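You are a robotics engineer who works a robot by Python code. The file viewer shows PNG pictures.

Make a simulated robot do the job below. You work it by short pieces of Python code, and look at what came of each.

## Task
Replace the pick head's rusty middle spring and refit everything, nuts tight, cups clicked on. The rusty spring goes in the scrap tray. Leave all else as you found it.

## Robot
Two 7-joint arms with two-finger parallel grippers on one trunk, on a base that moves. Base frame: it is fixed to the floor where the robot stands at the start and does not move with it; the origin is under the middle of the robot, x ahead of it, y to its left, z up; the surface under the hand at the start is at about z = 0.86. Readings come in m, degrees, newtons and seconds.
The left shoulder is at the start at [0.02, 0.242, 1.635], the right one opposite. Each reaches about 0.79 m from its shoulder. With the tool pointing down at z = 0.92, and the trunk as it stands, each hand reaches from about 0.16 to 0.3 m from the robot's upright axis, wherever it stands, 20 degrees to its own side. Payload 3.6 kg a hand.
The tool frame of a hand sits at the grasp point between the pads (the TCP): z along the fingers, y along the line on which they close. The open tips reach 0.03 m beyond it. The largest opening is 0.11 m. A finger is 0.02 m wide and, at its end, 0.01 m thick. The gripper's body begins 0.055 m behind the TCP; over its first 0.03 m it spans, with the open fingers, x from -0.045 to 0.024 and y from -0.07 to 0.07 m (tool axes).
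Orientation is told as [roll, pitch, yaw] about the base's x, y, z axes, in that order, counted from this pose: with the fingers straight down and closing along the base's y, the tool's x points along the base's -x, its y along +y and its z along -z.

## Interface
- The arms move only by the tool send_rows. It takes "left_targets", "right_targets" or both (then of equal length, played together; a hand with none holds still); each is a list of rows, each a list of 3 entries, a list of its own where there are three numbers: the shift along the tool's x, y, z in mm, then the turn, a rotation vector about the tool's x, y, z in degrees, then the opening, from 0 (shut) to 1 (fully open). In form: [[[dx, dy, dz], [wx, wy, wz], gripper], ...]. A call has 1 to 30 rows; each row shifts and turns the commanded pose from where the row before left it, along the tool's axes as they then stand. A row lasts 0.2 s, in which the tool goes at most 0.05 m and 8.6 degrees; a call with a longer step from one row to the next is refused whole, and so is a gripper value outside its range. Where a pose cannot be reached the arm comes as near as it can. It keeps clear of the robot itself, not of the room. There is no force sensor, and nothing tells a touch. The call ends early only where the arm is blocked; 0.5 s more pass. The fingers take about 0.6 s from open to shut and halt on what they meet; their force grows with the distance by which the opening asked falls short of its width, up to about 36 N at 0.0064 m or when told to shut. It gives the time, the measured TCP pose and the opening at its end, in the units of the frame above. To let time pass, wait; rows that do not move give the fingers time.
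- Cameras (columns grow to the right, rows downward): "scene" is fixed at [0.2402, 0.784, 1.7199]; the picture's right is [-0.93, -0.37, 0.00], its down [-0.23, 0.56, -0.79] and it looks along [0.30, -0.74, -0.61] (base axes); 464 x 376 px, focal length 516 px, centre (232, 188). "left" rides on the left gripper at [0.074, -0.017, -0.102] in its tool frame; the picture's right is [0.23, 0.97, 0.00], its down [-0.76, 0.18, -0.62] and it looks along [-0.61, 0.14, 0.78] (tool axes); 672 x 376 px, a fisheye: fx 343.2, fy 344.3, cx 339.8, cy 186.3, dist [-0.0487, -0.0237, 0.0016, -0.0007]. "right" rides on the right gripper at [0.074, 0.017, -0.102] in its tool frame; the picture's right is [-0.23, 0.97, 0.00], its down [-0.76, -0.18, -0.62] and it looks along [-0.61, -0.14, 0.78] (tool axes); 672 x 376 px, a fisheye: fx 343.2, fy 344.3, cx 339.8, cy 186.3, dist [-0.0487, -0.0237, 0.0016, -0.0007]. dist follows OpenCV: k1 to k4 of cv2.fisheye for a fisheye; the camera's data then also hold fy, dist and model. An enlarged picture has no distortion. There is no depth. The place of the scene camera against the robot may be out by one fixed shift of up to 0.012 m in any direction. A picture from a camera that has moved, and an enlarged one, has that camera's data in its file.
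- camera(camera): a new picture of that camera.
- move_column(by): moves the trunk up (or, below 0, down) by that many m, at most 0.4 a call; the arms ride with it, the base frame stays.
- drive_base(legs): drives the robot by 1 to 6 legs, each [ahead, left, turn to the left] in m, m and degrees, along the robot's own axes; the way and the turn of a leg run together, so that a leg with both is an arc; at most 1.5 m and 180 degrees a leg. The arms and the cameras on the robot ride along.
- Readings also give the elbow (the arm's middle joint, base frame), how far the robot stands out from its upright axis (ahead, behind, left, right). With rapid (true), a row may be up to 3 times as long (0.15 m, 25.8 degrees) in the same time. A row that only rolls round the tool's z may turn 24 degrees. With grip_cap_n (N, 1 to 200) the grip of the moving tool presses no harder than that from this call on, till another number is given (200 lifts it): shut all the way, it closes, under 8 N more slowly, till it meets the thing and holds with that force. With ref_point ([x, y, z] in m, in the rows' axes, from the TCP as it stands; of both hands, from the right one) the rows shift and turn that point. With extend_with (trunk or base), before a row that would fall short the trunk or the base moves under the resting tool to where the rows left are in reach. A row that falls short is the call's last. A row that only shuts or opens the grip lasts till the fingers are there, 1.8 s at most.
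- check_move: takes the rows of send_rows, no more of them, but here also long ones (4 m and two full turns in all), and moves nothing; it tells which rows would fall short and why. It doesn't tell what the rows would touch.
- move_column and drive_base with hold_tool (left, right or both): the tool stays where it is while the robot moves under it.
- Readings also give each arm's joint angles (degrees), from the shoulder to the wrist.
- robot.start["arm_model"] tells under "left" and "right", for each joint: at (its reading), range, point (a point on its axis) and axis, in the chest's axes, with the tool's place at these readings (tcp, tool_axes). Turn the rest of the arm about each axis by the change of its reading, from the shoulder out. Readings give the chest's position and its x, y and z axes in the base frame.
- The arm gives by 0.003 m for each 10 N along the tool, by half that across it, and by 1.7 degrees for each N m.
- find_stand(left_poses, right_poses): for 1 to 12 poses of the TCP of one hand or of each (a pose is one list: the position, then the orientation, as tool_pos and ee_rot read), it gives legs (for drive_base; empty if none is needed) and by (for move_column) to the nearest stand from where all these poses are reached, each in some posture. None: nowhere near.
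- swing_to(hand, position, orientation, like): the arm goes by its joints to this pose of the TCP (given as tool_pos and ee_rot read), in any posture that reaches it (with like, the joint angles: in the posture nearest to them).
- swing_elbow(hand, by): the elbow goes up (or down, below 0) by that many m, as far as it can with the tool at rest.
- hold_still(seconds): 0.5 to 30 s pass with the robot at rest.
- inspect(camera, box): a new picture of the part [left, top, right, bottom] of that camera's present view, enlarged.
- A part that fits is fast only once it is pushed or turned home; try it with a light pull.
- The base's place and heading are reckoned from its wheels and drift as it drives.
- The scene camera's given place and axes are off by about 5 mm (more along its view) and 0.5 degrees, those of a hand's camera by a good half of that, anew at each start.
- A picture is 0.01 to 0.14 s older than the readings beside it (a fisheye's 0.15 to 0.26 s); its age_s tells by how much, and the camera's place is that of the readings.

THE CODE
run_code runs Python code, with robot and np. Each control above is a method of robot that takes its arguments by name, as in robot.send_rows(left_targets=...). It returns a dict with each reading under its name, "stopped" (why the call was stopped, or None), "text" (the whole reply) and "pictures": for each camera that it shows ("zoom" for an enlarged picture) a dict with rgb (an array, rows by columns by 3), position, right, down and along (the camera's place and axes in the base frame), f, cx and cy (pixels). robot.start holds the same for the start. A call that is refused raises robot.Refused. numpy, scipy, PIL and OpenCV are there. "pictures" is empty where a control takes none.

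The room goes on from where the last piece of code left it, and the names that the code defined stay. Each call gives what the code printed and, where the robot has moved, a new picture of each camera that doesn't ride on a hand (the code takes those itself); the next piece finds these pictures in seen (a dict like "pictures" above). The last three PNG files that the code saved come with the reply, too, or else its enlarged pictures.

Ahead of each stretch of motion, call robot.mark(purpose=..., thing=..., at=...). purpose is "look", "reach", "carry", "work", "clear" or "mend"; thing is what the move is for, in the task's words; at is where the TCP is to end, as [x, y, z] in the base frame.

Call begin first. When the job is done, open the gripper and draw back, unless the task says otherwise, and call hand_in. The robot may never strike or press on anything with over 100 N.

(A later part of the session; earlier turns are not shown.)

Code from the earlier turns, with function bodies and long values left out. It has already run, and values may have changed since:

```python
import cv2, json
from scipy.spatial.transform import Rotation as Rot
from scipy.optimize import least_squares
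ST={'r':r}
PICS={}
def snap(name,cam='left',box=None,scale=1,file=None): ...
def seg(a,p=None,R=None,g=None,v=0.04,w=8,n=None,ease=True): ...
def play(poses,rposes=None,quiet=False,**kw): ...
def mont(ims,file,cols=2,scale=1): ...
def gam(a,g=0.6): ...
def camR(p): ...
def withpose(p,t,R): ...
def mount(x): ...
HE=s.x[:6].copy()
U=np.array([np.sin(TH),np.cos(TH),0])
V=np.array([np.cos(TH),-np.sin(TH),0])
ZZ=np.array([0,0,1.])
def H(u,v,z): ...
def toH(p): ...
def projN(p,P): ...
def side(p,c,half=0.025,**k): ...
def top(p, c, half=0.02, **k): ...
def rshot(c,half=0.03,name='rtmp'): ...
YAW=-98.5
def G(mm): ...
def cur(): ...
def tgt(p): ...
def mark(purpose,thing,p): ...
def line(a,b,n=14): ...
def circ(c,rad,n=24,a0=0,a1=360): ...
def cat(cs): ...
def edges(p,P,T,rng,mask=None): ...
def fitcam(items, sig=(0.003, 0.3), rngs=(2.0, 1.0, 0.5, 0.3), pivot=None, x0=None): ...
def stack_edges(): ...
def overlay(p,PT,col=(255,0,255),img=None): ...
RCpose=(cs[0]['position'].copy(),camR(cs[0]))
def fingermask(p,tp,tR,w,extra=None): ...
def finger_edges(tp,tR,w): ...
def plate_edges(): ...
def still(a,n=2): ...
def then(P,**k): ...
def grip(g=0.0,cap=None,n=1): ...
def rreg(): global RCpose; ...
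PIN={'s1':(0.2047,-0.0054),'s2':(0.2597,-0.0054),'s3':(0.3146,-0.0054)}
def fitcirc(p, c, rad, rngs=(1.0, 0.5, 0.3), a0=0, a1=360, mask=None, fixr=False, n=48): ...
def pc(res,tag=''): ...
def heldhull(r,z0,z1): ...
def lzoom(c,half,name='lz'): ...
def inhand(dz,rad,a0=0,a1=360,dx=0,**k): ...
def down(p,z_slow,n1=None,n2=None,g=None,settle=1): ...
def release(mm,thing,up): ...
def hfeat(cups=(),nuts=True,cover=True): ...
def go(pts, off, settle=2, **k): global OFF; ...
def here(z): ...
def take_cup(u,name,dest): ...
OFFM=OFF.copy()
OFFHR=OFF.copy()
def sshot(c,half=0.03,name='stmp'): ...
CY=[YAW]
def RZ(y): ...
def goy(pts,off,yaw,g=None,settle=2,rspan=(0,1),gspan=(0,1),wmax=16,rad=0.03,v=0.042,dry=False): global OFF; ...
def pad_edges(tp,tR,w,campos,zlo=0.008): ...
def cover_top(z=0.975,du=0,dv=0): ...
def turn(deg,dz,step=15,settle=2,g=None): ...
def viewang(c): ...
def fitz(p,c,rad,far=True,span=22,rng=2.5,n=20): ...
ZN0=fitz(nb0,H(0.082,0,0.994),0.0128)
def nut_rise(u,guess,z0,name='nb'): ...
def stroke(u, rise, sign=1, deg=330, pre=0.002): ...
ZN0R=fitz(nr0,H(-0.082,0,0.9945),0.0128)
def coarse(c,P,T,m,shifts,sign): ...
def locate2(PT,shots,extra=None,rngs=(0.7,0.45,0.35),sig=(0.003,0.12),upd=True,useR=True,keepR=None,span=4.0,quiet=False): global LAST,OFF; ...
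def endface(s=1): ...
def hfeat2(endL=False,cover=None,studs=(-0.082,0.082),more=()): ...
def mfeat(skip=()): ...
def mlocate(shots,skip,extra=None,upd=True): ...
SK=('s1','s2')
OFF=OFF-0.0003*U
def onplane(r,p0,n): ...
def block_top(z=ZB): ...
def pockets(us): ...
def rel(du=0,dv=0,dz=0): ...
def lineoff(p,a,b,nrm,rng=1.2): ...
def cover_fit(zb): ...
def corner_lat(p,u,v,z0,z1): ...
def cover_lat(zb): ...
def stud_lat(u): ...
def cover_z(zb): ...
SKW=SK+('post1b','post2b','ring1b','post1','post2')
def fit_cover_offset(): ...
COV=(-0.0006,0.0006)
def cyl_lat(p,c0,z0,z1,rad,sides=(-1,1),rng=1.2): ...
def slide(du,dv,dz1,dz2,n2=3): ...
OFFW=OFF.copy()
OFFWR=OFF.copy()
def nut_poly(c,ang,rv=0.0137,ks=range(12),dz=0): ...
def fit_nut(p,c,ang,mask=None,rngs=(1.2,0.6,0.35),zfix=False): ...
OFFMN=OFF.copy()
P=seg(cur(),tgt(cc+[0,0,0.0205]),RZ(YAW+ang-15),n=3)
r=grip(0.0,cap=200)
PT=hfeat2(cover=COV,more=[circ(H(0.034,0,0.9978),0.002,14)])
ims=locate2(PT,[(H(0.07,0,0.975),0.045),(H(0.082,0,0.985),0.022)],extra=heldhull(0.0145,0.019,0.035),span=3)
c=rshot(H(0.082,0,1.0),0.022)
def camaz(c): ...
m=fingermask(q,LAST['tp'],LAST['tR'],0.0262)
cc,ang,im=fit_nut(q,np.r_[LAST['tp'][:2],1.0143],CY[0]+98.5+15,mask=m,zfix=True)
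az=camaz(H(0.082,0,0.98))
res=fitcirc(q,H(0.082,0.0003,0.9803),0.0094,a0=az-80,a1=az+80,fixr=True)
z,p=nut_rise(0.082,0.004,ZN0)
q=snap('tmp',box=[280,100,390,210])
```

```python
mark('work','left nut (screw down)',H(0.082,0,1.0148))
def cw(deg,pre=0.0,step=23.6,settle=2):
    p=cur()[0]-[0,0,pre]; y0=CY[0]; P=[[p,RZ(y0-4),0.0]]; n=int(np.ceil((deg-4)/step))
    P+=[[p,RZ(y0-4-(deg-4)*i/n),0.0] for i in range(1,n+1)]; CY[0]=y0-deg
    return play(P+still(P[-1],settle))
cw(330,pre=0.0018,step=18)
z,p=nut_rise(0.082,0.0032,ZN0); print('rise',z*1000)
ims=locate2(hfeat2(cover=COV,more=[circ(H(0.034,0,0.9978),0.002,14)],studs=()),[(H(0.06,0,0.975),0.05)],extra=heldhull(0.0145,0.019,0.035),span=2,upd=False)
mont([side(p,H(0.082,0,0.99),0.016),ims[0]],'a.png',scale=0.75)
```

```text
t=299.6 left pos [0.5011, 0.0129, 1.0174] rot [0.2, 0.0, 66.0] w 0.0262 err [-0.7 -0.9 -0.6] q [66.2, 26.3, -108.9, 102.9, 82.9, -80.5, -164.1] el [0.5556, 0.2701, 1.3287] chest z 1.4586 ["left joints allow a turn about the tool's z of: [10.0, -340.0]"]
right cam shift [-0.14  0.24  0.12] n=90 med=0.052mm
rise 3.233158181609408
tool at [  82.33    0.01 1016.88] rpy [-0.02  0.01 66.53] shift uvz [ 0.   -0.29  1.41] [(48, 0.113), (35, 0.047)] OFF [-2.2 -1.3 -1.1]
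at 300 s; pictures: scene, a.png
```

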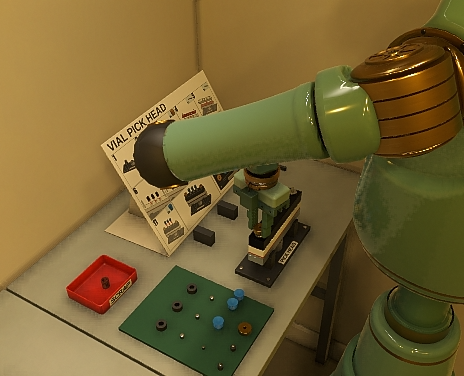

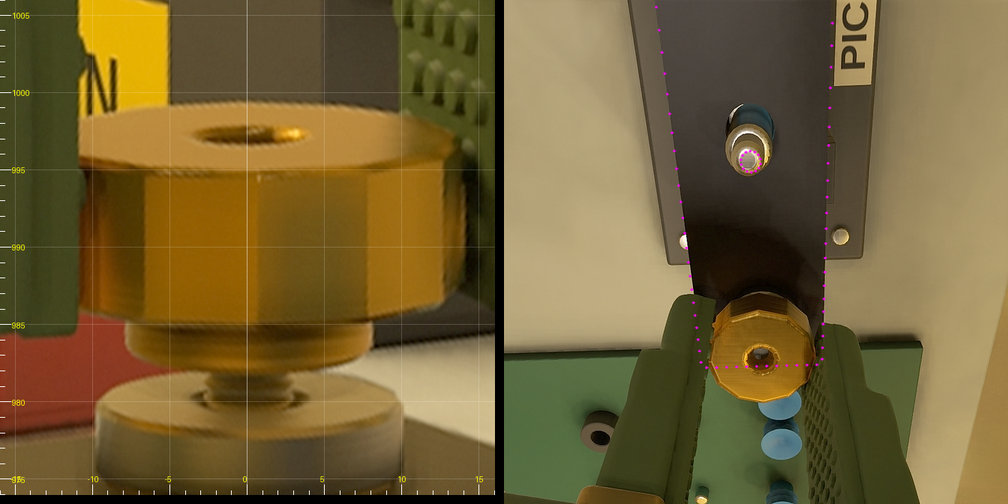

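```python
def regrip(xy,rise,back=330):
    play([[cur()[0],cur()[1],G(36)]],quiet=True)
    p=np.r_[xy,1.0146+rise-OFF[2]]; y0=CY[0]; n=int(np.ceil((back-8)/23.6))
    P=[[p,RZ(y0+8),G(36)]]+[[p,RZ(y0+8+(back-8)*i/n),G(36)] for i in range(1,n+1)]; CY[0]=y0+back
    play(P,quiet=True)
    r=play([[p,cur()[1],0.0]],quiet=True,grip_cap_n=200); assert 0.024<r['left_gripper_width']<0.029
XYL=cur()[0][:2].copy(); rise=z
for k in range(3):
    regrip(XYL,rise); cw(330,pre=0.001)
    z,p=nut_rise(0.082,rise-0.0009,ZN0); print('rise',z*1000)
    ok=abs(z-(rise-0.00092))<0.0003; rise=z
    if not ok: break
q=snap('tmp',box=[280,100,390,210])
mont([side(p,H(0.082,0,0.986),0.016),gam(q['rgb'],0.7)],'a.png',scale=0.75)
```

```text
t=307.8 left pos [0.5027, 0.0133, 1.0165] rot [-0.1, -0.1, 65.7] w 0.0263 err [ 0.9 -0.5 -2.8] q [66.3, 26.3, -109.0, 103.1, 82.8, -80.6, -164.1] el [0.5545, 0.271, 1.3327] chest z 1.4575 ["left joints allow a turn about the tool's z of: [10.0, -340.0]"]
right cam shift [-0.31 -0.24  0.1 ] n=90 med=0.046mm
rise 2.3641366718913925
t=315.9 left pos [0.5017, 0.0118, 1.0152] rot [0.1, 0.0, 65.8] w 0.026 err [-0.1 -2.  -3.3] q [66.3, 26.2, -109.2, 102.7, 82.8, -80.1, -164.4] el [0.5527, 0.2678, 1.3294] chest z 1.4589 ["left joints allow a turn about the tool's z of: [10.0, -340.0]"]
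right cam shift [-0.04 -0.36 -0.  ] n=90 med=0.028mm
rise 1.4536272836304098
t=324.0 left pos [0.5009, 0.0115, 1.0148] rot [0.0, -0.1, 65.7] w 0.0263 err [-0.9 -2.3 -2.8] q [66.8, 25.9, -109.9, 102.6, 82.7, -79.6, -164.2] el [0.5563, 0.2644, 1.3295] chest z 1.4583 ["left joints allow a turn about the tool's z of: [10.0, -340.0]"]
right cam shift [-0.14  0.04  0.04] n=90 med=0.026mm
rise 0.554534493432679
at 324 s; pictures: scene, a.png
```

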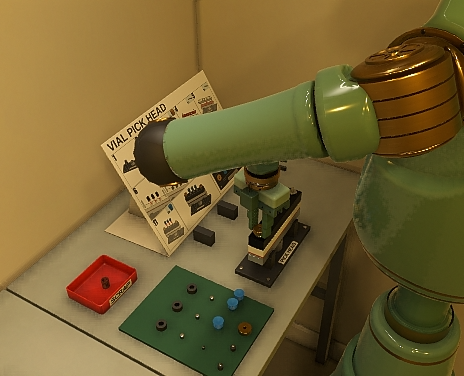

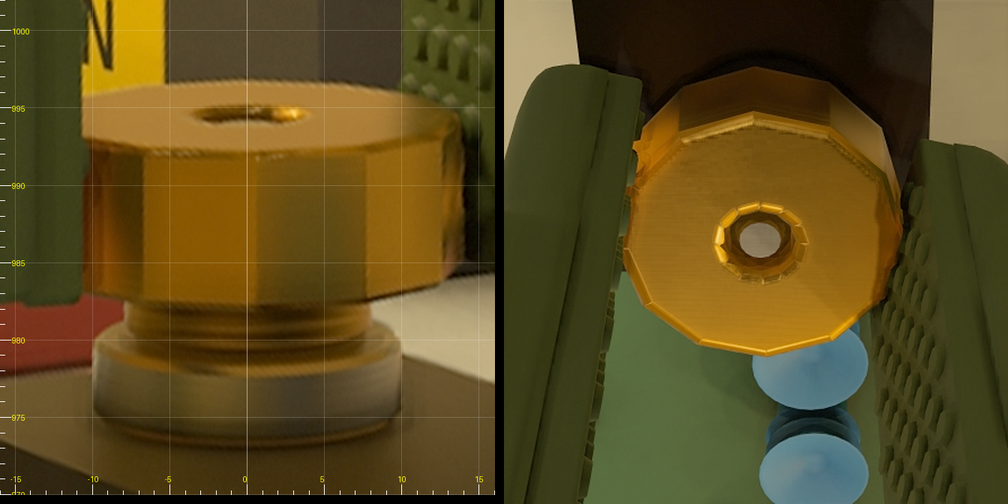

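```python
def ylag():
    return ((ST['r']['left_ee_rot'][2]-CY[0]+180)%360)-180
def nut_angle(u,z):
    # angle of the nut against the fingers, from the left camera
    global LAST
    t,Rm=mount(HE); tp=H(u,0.0002,z+0.0205); tR=cur()[1]; LAST=dict(tp=tp,tR=tR,pose=(tp+tR@t,tR@Rm))
    q=lzoom(tp-[0,0,0.024],0.02,'nutang'); return q
def tstep(deg,u):
    p=cur()[0]; y0=CY[0]; n=int(np.ceil(deg/8)); P=[[p,RZ(y0-deg*i/n),0.0] for i in range(1,n+1)]; CY[0]=y0-deg
    r=play(P+still(P[-1],1),quiet=True); print('yaw',round(CY[0],1),'lag',round(ylag(),2),'w',r['left_gripper_width'],'q7',r['left_joint angles'][6]); return ylag(),r['left_gripper_width']
regrip(XYL,rise); cw(140,pre=0.0006,settle=1); base=ylag(); w0=ST['r']['left_gripper_width']; print('base',base,w0)
q0=snap('na0',box=[280,100,390,210])
for k in range(11):
    lag,w=tstep(16,0.082)
    if lag-base>0.7 or w>w0+0.0004: break
play(still(cur(),1),quiet=True)
z,p=nut_rise(0.082,0.0,ZN0); print('rise',z*1000,'turned',36.5-CY[0])
q=snap('na1',box=[280,100,390,210])
mont([side(p,H(0.082,0,0.986),0.016),gam(q0['rgb'],0.7),gam(q['rgb'],0.7)],'a.png',cols=3,scale=0.75)
```

```text
t=331.0 left pos [0.5021, 0.0127, 1.0152] rot [0.2, -0.2, -103.8] w 0.026 err [ 0.3 -1.1 -1.9] q [58.8, 28.0, -99.8, 102.8, 81.4, -87.8, 24.8] el [0.5391, 0.2831, 1.3009] chest z 1.4579 ["left joints allow a turn about the tool's z of: [200.0, -150.0]"]
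base -0.30000000000001137 0.026
yaw -119.5 lag -0.1 w 0.026 q7 9.1
yaw -135.5 lag 0.4 w 0.0262 q7 -6.3
right cam shift [ 0.46 -0.94  0.14] n=90 med=0.130mm
rise 0.18989823578263731 turned 172.0
at 333 s; pictures: scene, a.png
```

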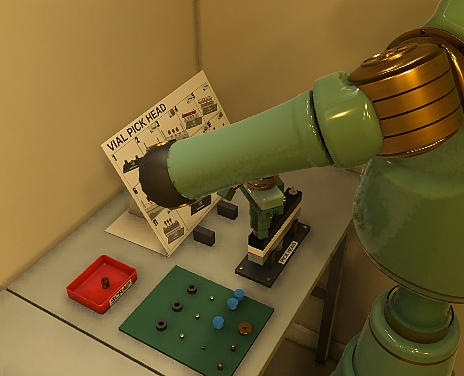

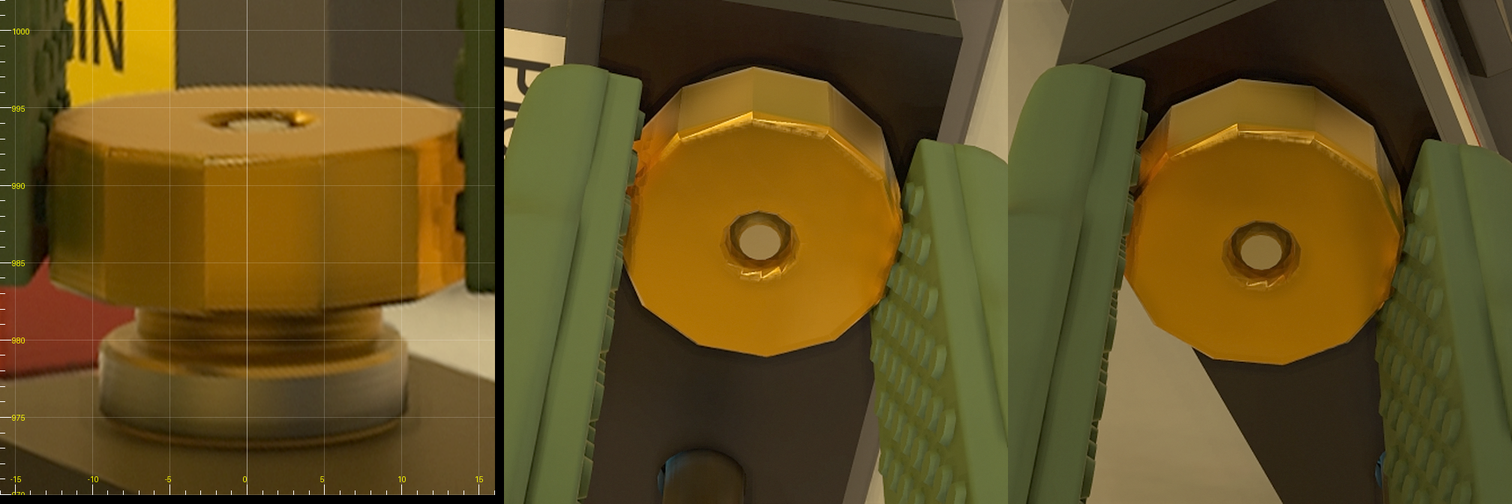

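```python
lag,w=tstep(12,0.082); play(still(cur(),1),quiet=True)
z,p2=nut_rise(0.082,0.0,ZN0); print('rise',z*1000)
q2=snap('na2',box=[280,100,390,210])
mont([side(p,H(0.082,0,0.986),0.016),side(p2,H(0.082,0,0.986),0.016),gam(q2['rgb'],0.7)],'a.png',cols=3,scale=0.75)
```

```text
yaw -147.5 lag -0.5 w 0.0267 q7 -19.1
right cam shift [-0.08 -0.18  0.12] n=90 med=0.091mm
rise 0.29894107814743
at 334 s; pictures: scene, a.png
```

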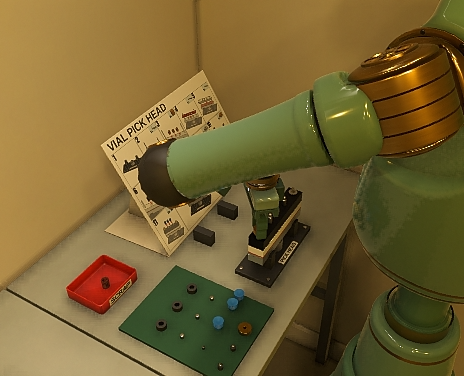

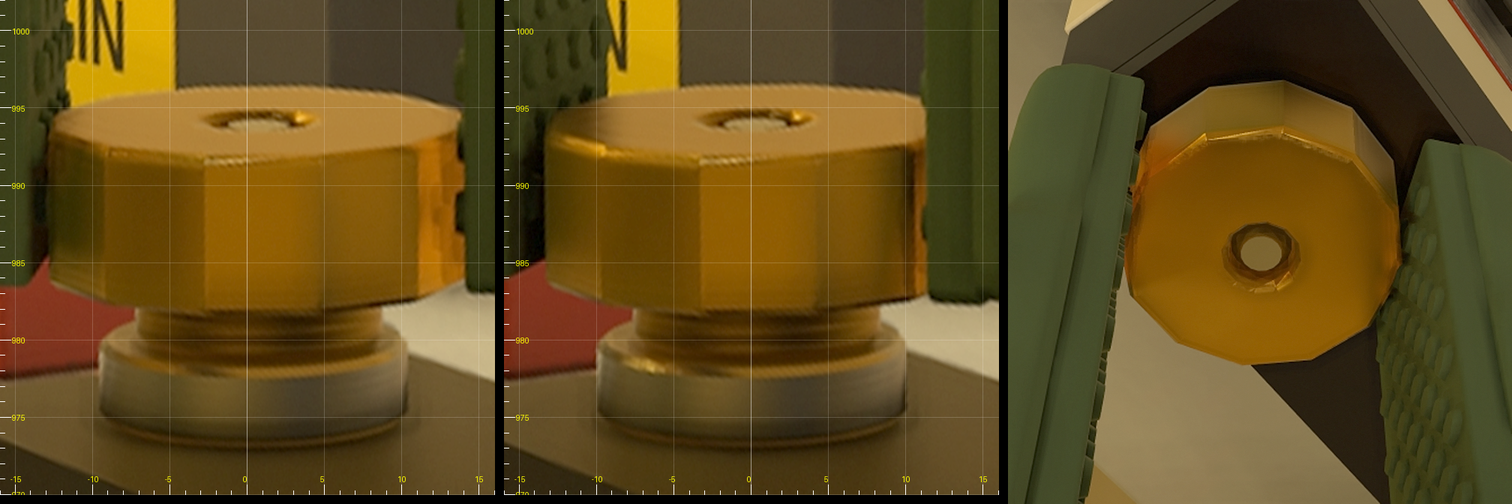

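```python
release(38,'left nut',0.04)
mark('reach','right nut',H(0.2418,-0.0557,0.9025))
goy([here(1.048),H(0.16,-0.04,1.048),H(0.2412,-0.0557,0.99),H(0.2412,-0.0557,0.922)],OFFMN+[-0.0005,0.0008,-0.0005],YAW,rad=0.02,rspan=(0.15,0.7))
z,p2=nut_rise(0.082,0.0,ZN0); print('rise',z*1000)
ims=mlocate([(H(0.27,0.045,0.872),0.04),(H(0.24,0.09,0.875),0.04),(H(0.295,-0.03,0.875),0.03)],SK+('post1b','post2b','ring1b','post2'))
q=lzoom(H(0.2415,-0.0557,0.88),0.02)
cc,ang,im=fit_nut(q,H(0.2415,-0.0557,0.882),15,rngs=(2,1.2,0.6,0.35))
mont([side(PICS['nb0'],H(0.082,0,0.987),0.014),side(p2,H(0.082,0,0.987),0.014),im,ims[2]],'a.png',cols=2,scale=0.9)
```

```text
t=334.6 left pos [0.5009, 0.0125, 1.0147] rot [0.3, -0.2, -148.0] w 0.0379 err [-0.9 -1.3 -2.4] q [60.6, 27.9, -102.2, 103.0, 81.5, -85.7, -19.1] el [0.5432, 0.2837, 1.3076] chest z 1.4579 ["left joints allow a turn about the tool's z of: [150.0, -190.0]"]
t=337.0 left pos [0.4718, 0.1793, 0.9205] rot [0.0, -0.1, -99.1] w 0.0379 err [ 1.  -0.1 -3.1] q [44.5, 49.0, -105.5, 105.6, 56.9, -65.9, 17.2] el [0.487, 0.406, 1.2897] chest z 1.4587 ["left joints allow a turn about the tool's z of: [210.0, -170.0]"]
right cam shift [-0.72  0.42  0.18] n=90 med=0.057mm
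rise 0.3656766257016386
tool at [241.47 -55.72 921.54] rpy [ -0.06   0.13 -98.71] shift uvz [ 0.27 -0.02 -0.46] [(127, 0.13), (71, 0.065), (54, 0.139)] OFF [-2.9 -1.2 -2.1]
nut top [238.59 -55.99 877.73] angle 16.0 med 0.154
at 337 s; pictures: scene, a.png
```

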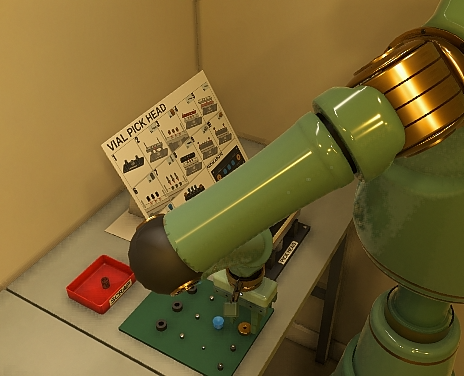

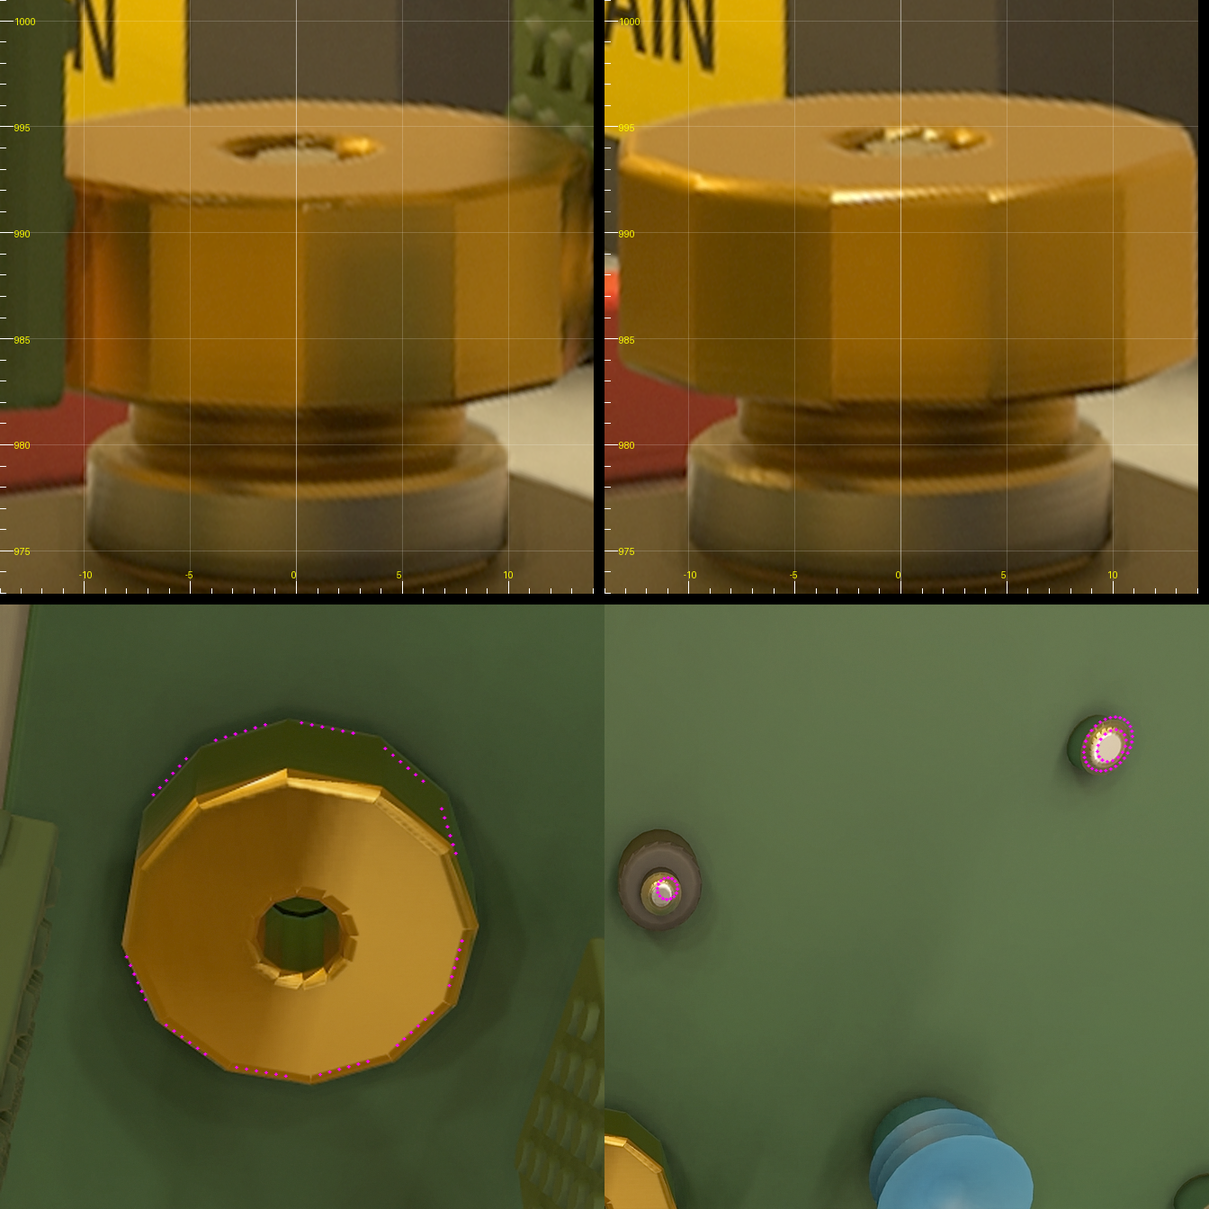

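```python
cc,ang,im=fit_nut(q,H(0.2408,-0.0553,0.8817),16,rngs=(0.8,0.5,0.35))
mont([im,top(q,H(0.2408,-0.0553,0.8817),0.018)],'a.png',scale=0.7)
```

```text
nut top [240.34 -55.75 881.28] angle 16.4 med 0.037
at 337 s; pictures: a.png
```

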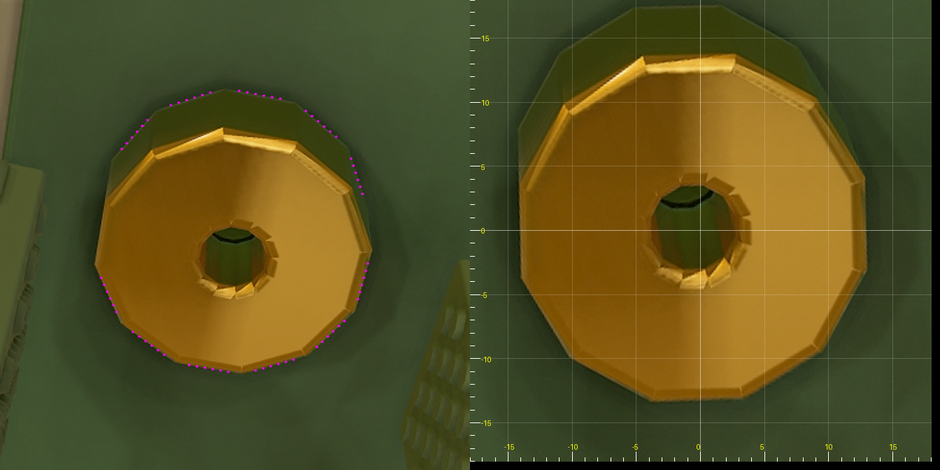

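```python
OFFMN2=OFF.copy()
P=seg(cur(),tgt(cc+[0,0,0.0205]),RZ(YAW+ang-15),n=3); CY[0]=YAW+ang-15; play(P+still(P[-1],1),quiet=True)
r=grip(0.0,cap=200); assert 0.025<r['left_gripper_width']<0.029
mark('carry','right nut onto its stud',H(-0.082,0,1.019))
goy([here(0.99),H(0.15,-0.02,1.056),H(-0.082,0,1.056),H(-0.082,0,1.034)],OFFWR+[-0.0008,0,0.0003],36.5,rspan=(0.25,0.95),rad=0.02)
rreg()
PT=hfeat2(cover=(-0.0002,0.0002),studs=(),more=[circ(H(-0.082,0,0.9803),0.0094,24,160,320)])
ims=locate2(PT,[(H(-0.075,0,0.975),0.04),(H(-0.082,0,0.985),0.024)],extra=heldhull(0.0145,0.019,0.035),span=3)
c=rshot(H(-0.082,0,1.0),0.022)
mont([ims[0],ims[1],ims[2],side(c,H(-0.082,0,1.0),0.018)],'a.png',scale=0.85)
```

```text
t=338.6 left pos [0.4723, 0.1776, 0.9018] rot [0.0, -0.1, -97.8] w 0.026 err [ 1.7 -0.6 -2.1] q [42.6, 46.8, -105.2, 101.1, 55.6, -63.3, 17.1] el [0.4812, 0.3976, 1.2799] chest z 1.4587 ["left joints allow a turn about the tool's z of: [210.0, -170.0]"]
t=342.4 left pos [0.4777, -0.1514, 1.0346] rot [-0.3, 0.1, 35.7] w 0.026 err [-1.6 -2.1 -1.4] q [58.6, -0.9, -93.6, 75.0, 87.9, -95.0, 164.8] el [0.5032, 0.1306, 1.2884] chest z 1.458 ["left joints allow a turn about the tool's z of: [330.0, 0.0]"]
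right cam shift [-0.12 -0.23  0.27] n=90 med=0.058mm
tool at [ -81.72    0.08 1035.3 ] rpy [-0.09 -0.01 36.5 ] shift uvz [0.28 0.08 1.3 ] [(51, 0.237), (40, 0.218), (44, 0.098)] OFF [-3.9 -0.5 -0.7]
at 342 s; pictures: scene, a.png
```

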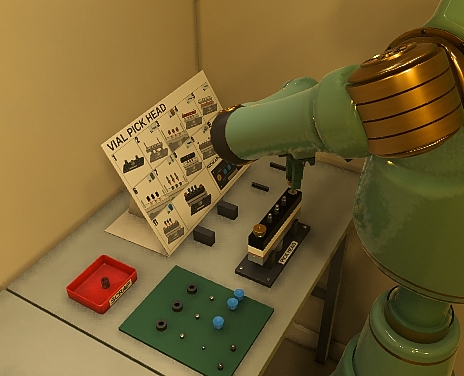

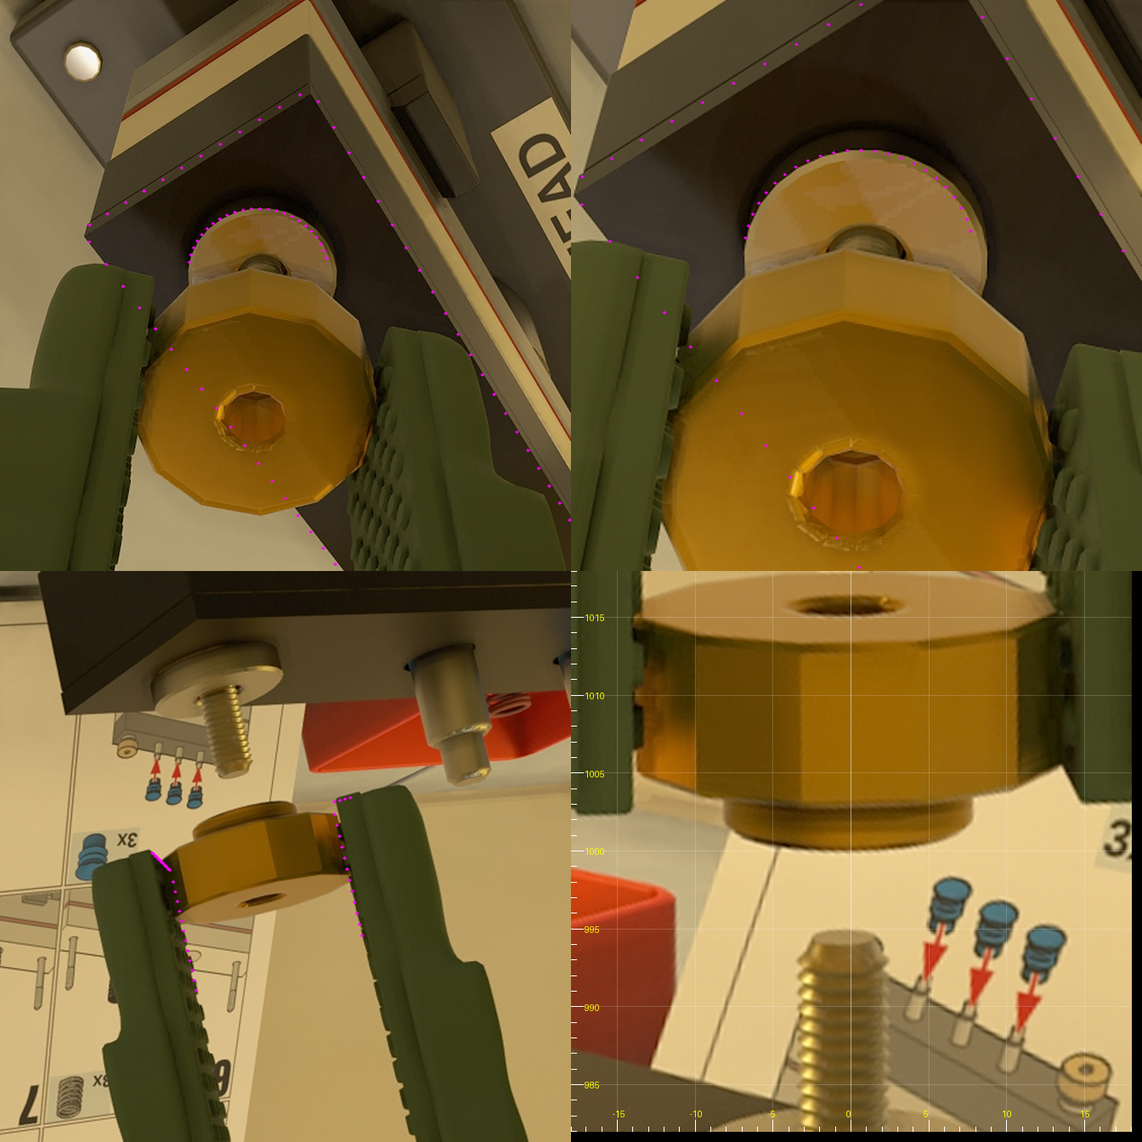

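```python
ref=PICS['r4z']; now=withpose(snap('r5z','right',box=[400,0,590,190]),ref['position'],camR(ref))
def shift_at(c,half=0.012):
    a=side(ref,c,half,n=160,grid=False).astype(np.float32).mean(2); b=side(now,c,half,n=160,grid=False).astype(np.float32).mean(2)
    m=24; res=cv2.matchTemplate(b,a[m:-m,m:-m],cv2.TM_CCOEFF_NORMED); _,mx,_,loc=cv2.minMaxLoc(res)
    return np.round((np.array(loc)-m)*[1,-1]*half*2000/160,2),round(mx,2)
for nm,c in dict(boltNR=H(-0.098,-0.034,0.873),boltNL=H(0.098,-0.034,0.873),label=H(0,-0.036,0.873),gasketR=H(-0.0975,-0.018,0.93),gasketL=H(0.0975,-0.018,0.93),gasketRfar=H(-0.0975,0.018,0.93)).items(): print(nm,shift_at(c))
mont([side(ref,H(-0.08,0,0.94),0.06,grid=False),side(now,H(-0.08,0,0.94),0.06,grid=False)],'a.png')
print(RCpose[0]-ref['position'],np.degrees(Rot.from_matrix(RCpose[1]@camR(ref).T).as_rotvec()))
```

```text
boltNR (array([0.15, 0.  ]), 0.96)
boltNL (array([0., 0.]), 0.99)
label (array([0., 0.]), 1.0)
gasketR (array([-0.15, -0.15]), 0.99)
gasketL (array([-0.15,  0.15]), 0.98)
gasketRfar (array([-0.15, -0.3 ]), 0.99)
[-0.0025  0.0002  0.0008] [-0.1792 -0.186  -0.2144]
at 342 s; pictures: a.png
```

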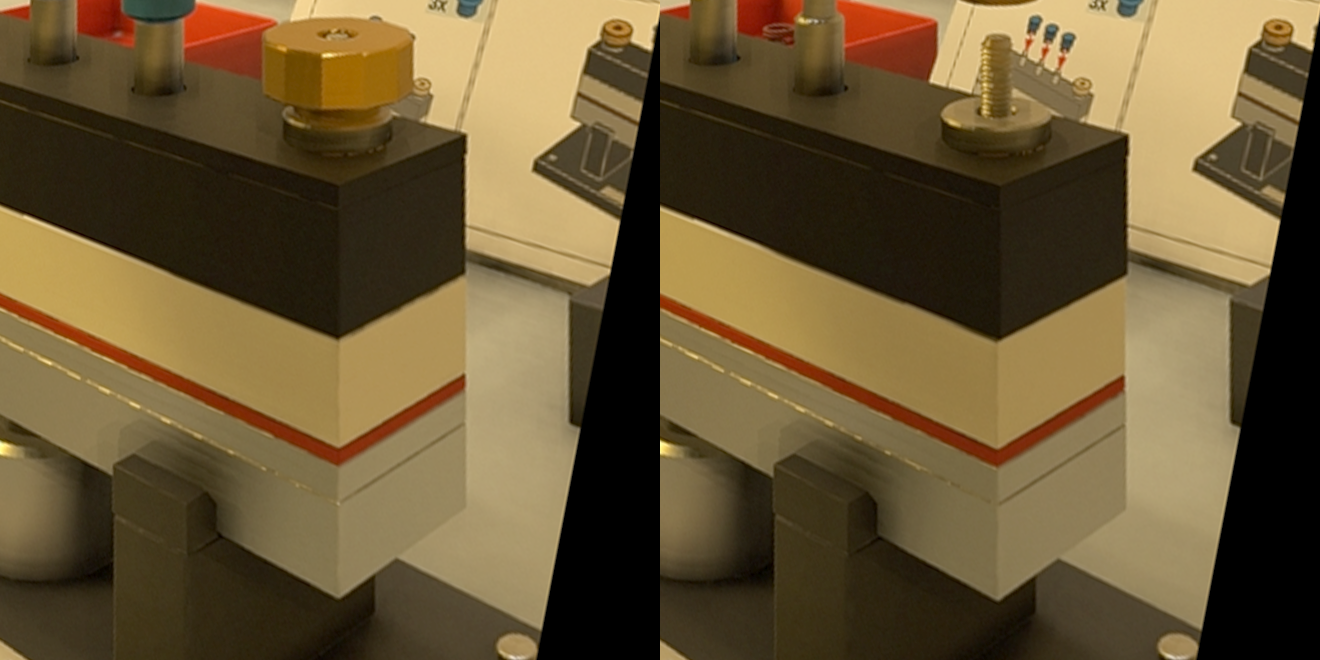

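```python
RC0=(ref['position'].copy(),camR(ref)); RCpose=RC0
def rreg():
    global RCpose
    p=withpose(snap('rreg','right',box=[405,15,585,110]),*RC0)
    x,cs,info=fitcam([(p,stack_edges(),None)],sig=(0.00005,0.03),rngs=(1.0,0.6,0.5))
    RCpose=(cs[0]['position'].copy(),camR(cs[0])); d=np.cross(x[3:],H(0,0,0.95)-RCpose[0])+x[:3]; print('right cam shift',(d*1000).round(2),info)
z,p2=nut_rise(0.082,0.0,ZN0); print('left nut rise',z*1000)
PT=cat([line(H(-0.0975,-0.018,0.9753),H(-0.0975,0.018,0.9753),16),line(H(-0.0975,-0.018,0.9753),H(0,-0.018,0.9753),30),line(H(-0.0975,0.018,0.9753),H(0,0.018,0.9753),30),endface(-1)])
ims=locate2(PT,[(H(-0.075,0,0.975),0.04),(H(-0.082,0,0.985),0.024)],extra=heldhull(0.0145,0.019,0.035),span=2)
c=rshot(H(-0.082,0,1.0),0.022)
zt=fitz(c,H(-0.082,0,1.015),0.0128); print('nut top',zt)
q=lzoom(LAST['tp']-[0,0,0.028],0.024)
mont([ims[0],side(c,H(-0.082,0,1.0),0.018),top(q,H(-0.082,0,zt),0.016),top(q,H(-0.082,0,0.9803),0.012)],'a.png',scale=0.85)
```

```text
right cam shift [ 0.05 -0.01  0.1 ] n=90 med=0.066mm
left nut rise 0.17764737388259455
tool at [ -81.89    0.05 1035.07] rpy [ 0.06 -0.01 36.39] shift uvz [-0.16 -0.03 -0.23] [(67, 0.124), (32, 0.101), (41, 0.107)] OFF [-3.9 -0.6 -1. ]
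nut top 1.0150427901687396
at 342 s; pictures: a.png
```

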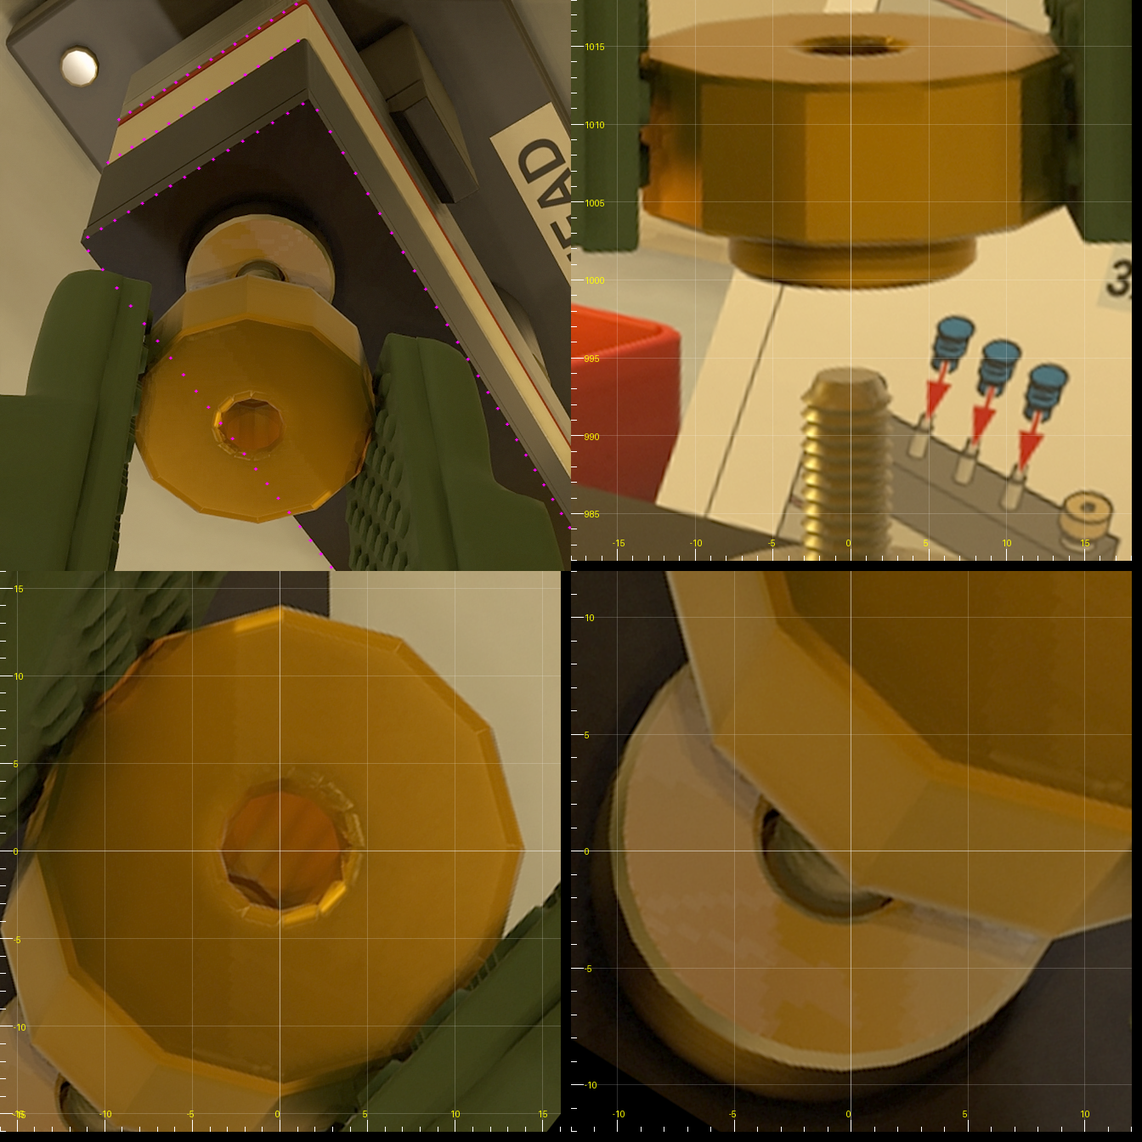

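```python
slide(0.2,-0.35,5.5,11.3,n2=4)
z,p=nut_rise(-0.082,0.004,ZN0R); print('rise',z*1000)
assert z<0.0055
mark('work','right nut (screw down)',H(-0.082,0,1.0148))
z0=z
cw(330,pre=0.0018,step=18)
z,p2=nut_rise(-0.082,0.0032,ZN0R); print('rise',z*1000)
mont([side(p,H(-0.082,0,0.99),0.016),side(p2,H(-0.082,0,0.99),0.016)],'a.png',scale=0.75)
```

```text
t=344.1 left pos [0.4763, -0.1504, 1.0178] rot [-0.2, 0.1, 35.7] w 0.026 err [-2.7 -1.4 -1.4] q [56.9, -1.6, -94.0, 72.2, 85.8, -92.9, 162.6] el [0.4955, 0.1322, 1.282] chest z 1.4581 ["left joints allow a turn about the tool's z of: [330.0, -10.0]"]
right cam shift [ 0.1  -0.1   0.02] n=90 med=0.160mm
rise 4.180529613920236
t=348.6 left pos [0.4776, -0.1495, 1.017] rot [0.0, -0.1, 65.8] w 0.026 err [-1.4 -0.5 -0.4] q [60.2, -2.3, -98.9, 71.7, 88.6, -88.7, -167.3] el [0.5036, 0.1247, 1.2943] chest z 1.4584 ["left joints allow a turn about the tool's z of: [0.0, -340.0]"]
right cam shift [ 0.05 -0.01  0.08] n=90 med=0.084mm
rise 3.1709010301184115
at 349 s; pictures: scene, a.png
```

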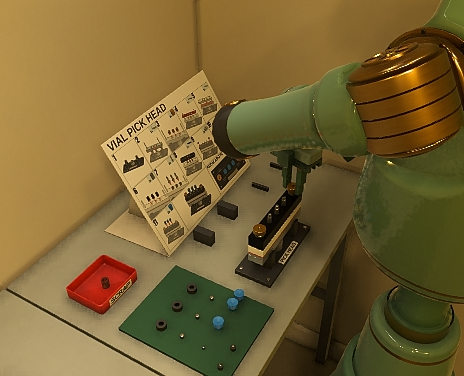

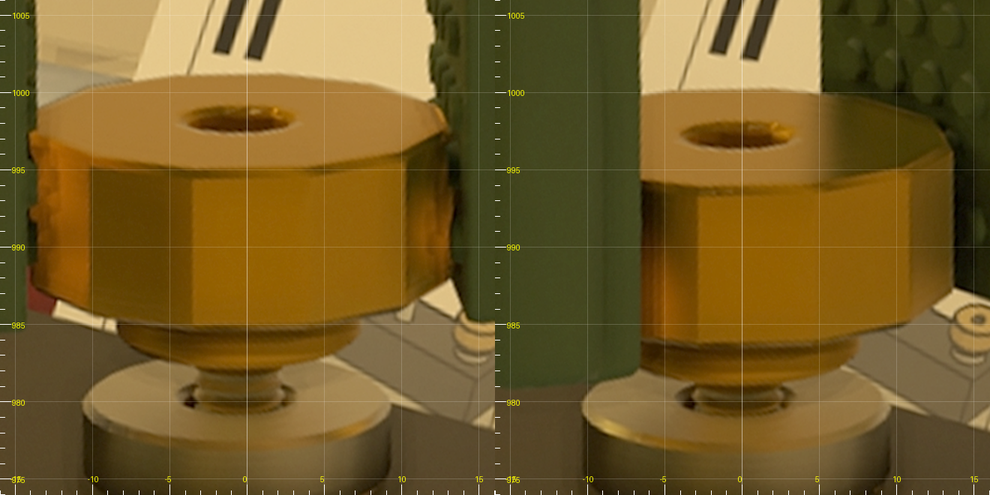

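```python
XYR=cur()[0][:2].copy(); rise=z; ok=True
for k in range(3):
    regrip(XYR,rise); cw(330,pre=0.001)
    z,p=nut_rise(-0.082,rise-0.0009,ZN0R); print('rise',z*1000)
    ok=abs(z-(rise-0.00092))<0.0003; rise=z
    if not ok: break
assert ok
regrip(XYR,rise); cw(135,pre=0.0006,settle=1); base=ylag(); w0=ST['r']['left_gripper_width']; print('base',base,w0)
q0=snap('nb_0',box=[280,100,390,210])
for k in range(8):
    lag,w=tstep(16,-0.082)
    if lag-base>0.6 or w>w0+0.0004: break
play(still(cur(),1),quiet=True)
z,p=nut_rise(-0.082,0.0,ZN0R); print('rise',z*1000,'turned',36.5-CY[0])
q=snap('nb_1',box=[280,100,390,210])
mont([side(p,H(-0.082,0,0.986),0.016),gam(q0['rgb'],0.7),gam(q['rgb'],0.7)],'a.png',cols=3,scale=0.75)
```

```text
t=356.7 left pos [0.4761, -0.1493, 1.0167] rot [0.0, -0.1, 65.5] w 0.0262 err [-2.9 -0.3 -1. ] q [59.8, -2.1, -98.5, 71.6, 88.3, -88.8, -167.8] el [0.5028, 0.1247, 1.292] chest z 1.4583 ["left joints allow a turn about the tool's z of: [0.0, -340.0]"]
right cam shift [ 0.11 -0.12  0.01] n=90 med=0.122mm
rise 2.2842159368697823
t=364.9 left pos [0.4756, -0.1495, 1.0147] rot [0.0, -0.2, 65.6] w 0.0262 err [-3.4 -0.5 -2.2] q [60.4, -2.5, -99.5, 71.2, 88.6, -88.1, -167.6] el [0.5021, 0.1234, 1.2973] chest z 1.4585 ["left joints allow a turn about the tool's z of: [0.0, -340.0]"]
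right cam shift [ 0.04 -0.02  0.06] n=90 med=0.046mm
rise 1.3826199580282417
t=374.0 left pos [0.4761, -0.1498, 1.014] rot [0.0, -0.1, 65.4] w 0.0262 err [-2.9 -0.8 -2. ] q [60.0, -2.4, -99.1, 71.2, 88.2, -88.4, -167.9] el [0.5024, 0.1247, 1.2977] chest z 1.4592 ["left joints allow a turn about the tool's z of: [0.0, -340.0]"]
right cam shift [ 0.07 -0.04  0.06] n=90 med=0.103mm
rise 0.6212614771722302
t=380.7 left pos [0.4765, -0.1509, 1.0128] rot [-0.2, -0.1, -99.3] w 0.026 err [-2.5 -1.9 -2.8] q [58.7, -2.2, -97.1, 71.0, 87.4, -89.6, 26.9] el [0.4974, 0.1231, 1.292] chest z 1.4585 ["left joints allow a turn about the tool's z of: [190.0, -140.0]"]
base -0.8000000000000114 0.026
yaw -114.5 lag -0.5 w 0.026 q7 11.3
yaw -130.5 lag -0.1 w 0.0263 q7 -4.3
right cam shift [-0.02 -0.06 -0.14] n=90 med=0.190mm
rise 0.010019416722517605 turned 167.0
at 382 s; pictures: scene, a.png
```

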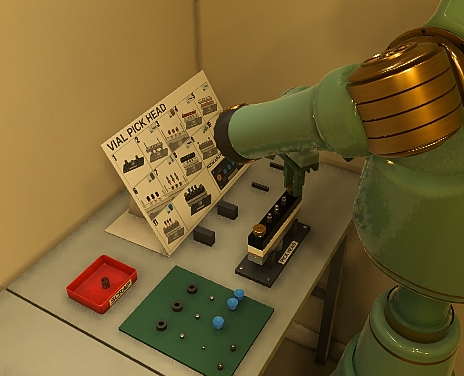

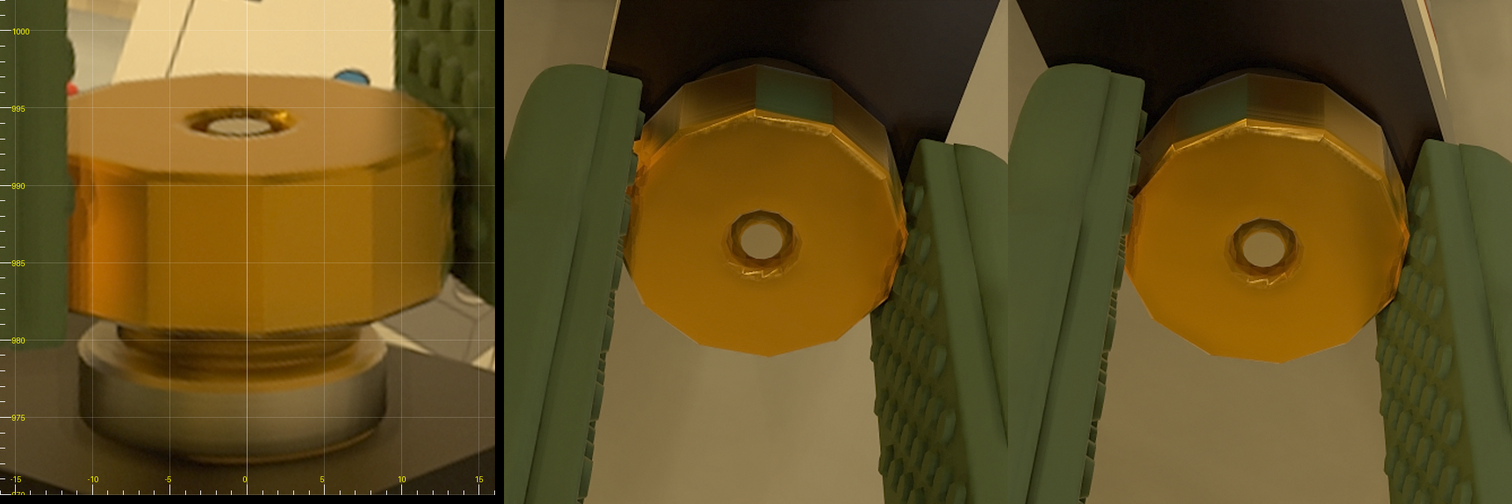

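```python
lag,w=tstep(12,-0.082); play(still(cur(),1),quiet=True)
z,p2=nut_rise(-0.082,0.0,ZN0R); print('rise',z*1000); q2=snap('nb_2',box=[280,100,390,210])
release(36,'right nut',0.04)
mark('reach','right cup',H(*PIN['c3'],0.9045))
goy([here(1.048),H(0.14,-0.003,1.048),H(*PIN['c3'],0.99),H(*PIN['c3'],0.93)],OFFM+[0.0012,-0.0008,-0.0008],YAW,rad=0.02,rspan=(0.1,0.6))
ims=mlocate([(H(0.205,0.03,0.872),0.045),(H(0.22,0.08,0.875),0.05)],SKW)
def cup_top(c,z=0.8905):
    q=lzoom(H(c[0],c[1],z-0.003),0.018); res=fitcirc(q,H(c[0],c[1],z),0.0108,a0=160,a1=380,rngs=(1.5,0.6,0.3)); pc(res,'cup rim')
    o=LAST['pose'][0]; true=o+(res[0]-o)*0.01085/res[1]; print('   by size',(toH(true)*1000).round(2)); return res[0],overlay(q,circ(res[0],res[1],40))
cc,im=cup_top(PIN['c3'])
mont([side(p2,H(-0.082,0,0.986),0.016),gam(q2['rgb'],0.7),ims[0],im],'a.png',cols=2,scale=0.7)
```

```text
yaw -142.5 lag -0.4 w 0.027 q7 -16.8
right cam shift [-0.01 -0.03 -0.07] n=90 med=0.184mm
rise -0.009486924482215997
t=384.0 left pos [0.4783, -0.1498, 1.0143] rot [-0.1, -0.3, -143.6] w 0.0359 err [-0.7 -0.8 -1.3] q [58.8, -2.2, -97.3, 70.8, 87.6, -89.6, -17.4] el [0.5003, 0.126, 1.29] chest z 1.4576 ["left joints allow a turn about the tool's z of: [150.0, -190.0]"]
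t=387.1 left pos [0.5124, 0.1076, 0.9291] rot [0.0, -0.1, -99.5] w 0.0359 err [ 1.3 -0.9 -2.2] q [48.7, 38.5, -101.7, 96.7, 67.3, -70.9, 14.2] el [0.5088, 0.3509, 1.2781] chest z 1.4571 ["left joints allow a turn about the tool's z of: [200.0, -170.0]"]
tool at [176.41  -3.79 929.88] rpy [ -0.01   0.07 -98.63] shift uvz [-0.59  1.61 -0.12] [(54, 0.142), (88, 0.186)] OFF [-1.3 -2.4 -1.4]
cup rim [175.22  -5.43 890.5 ] r 10.9 med 0.012 48
   by size [175.59  -5.5  891.17]
at 387 s; pictures: scene, a.png
```

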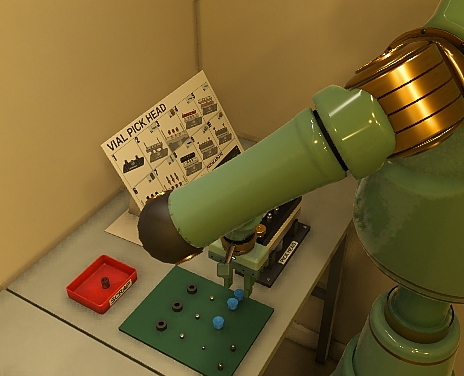

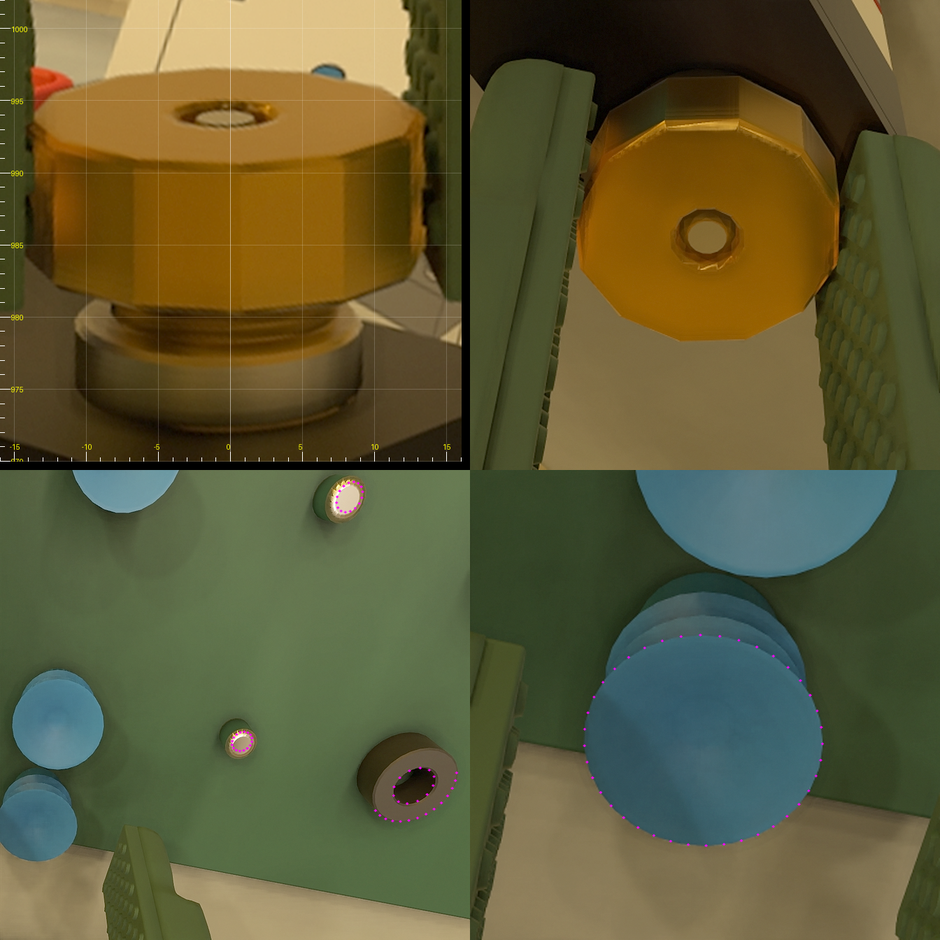

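```python
OFFM=OFF.copy()
def fetch_cup(cc,u,name,off):
    P=seg(cur(),tgt(np.r_[cc[:2]+0.0002*U[:2],0.9047]),n=3); play(P+still(P[-1],1),quiet=True)
    r=grip(0.0,cap=36); assert 0.017<r['left_gripper_width']<0.022
    mark('carry',name+' onto its plunger',H(u,0,1.026))
    play(seg(cur(),rel(0,0,8),n=1,ease=False),quiet=True)
    go([here(0.99),H(0.13,-0.002,1.062),H(u,0,1.062),H(u,0,1.042)],off,rad=0.02)
def look_cup(u,others=()):
    rreg()
    PT=hfeat2(cover=(-0.0002,0.0002),studs=(-0.082,0.082),more=[circ(H(x,0,0.9978),0.002,12,150,390) for x in others])
    ims=locate2(PT,[(H(u+0.02,0,0.98),0.045)],extra=heldhull(0.0115,0.013,0.037),span=3)
    c=rshot(H(u,0,1.008),0.026); q=lzoom(H(u,0,1.005),0.024)
    return ims,c,q
fetch_cup(cc,-0.034,'right cup',OFFHR+[0,0,0.0003])
ims,c,q=look_cup(-0.034,(0,0.034))
mont([ims[0],side(c,H(-0.034,0,1.008),0.022),top(q,H(-0.034,0,0.9893),0.014),top(q,H(-0.034,0,LAST['tp'][2]-0.014),0.016)],'a.png',scale=0.9)
```

```text
t=388.7 left pos [0.5115, 0.1069, 0.9037] rot [0.0, -0.1, -99.5] w 0.019 err [ 2.2 -0.9 -2.4] q [46.2, 36.0, -101.8, 91.0, 65.3, -67.3, 11.8] el [0.5006, 0.3366, 1.2662] chest z 1.4571 ["left joints allow a turn about the tool's z of: [200.0, -170.0]"]
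t=392.1 left pos [0.4839, -0.1023, 1.0415] rot [0.0, -0.1, -99.5] w 0.0189 err [-1.4 -0.7 -2. ] q [61.9, 8.2, -97.4, 87.3, 89.4, -93.4, 33.1] el [0.5295, 0.1713, 1.3018] chest z 1.4571 ["left joints allow a turn about the tool's z of: [200.0, -140.0]"]
right cam shift [-0.03 -0.05 -0.14] n=90 med=0.193mm
tool at [ -33.26    0.23 1041.09] rpy [  0.03  -0.02 -98.62] shift uvz [ 0.74  0.23 -0.91] [(63, 0.163), (39, 0.058)] OFF [-2.6 -0.2 -2.4]
at 392 s; pictures: scene, a.png
```

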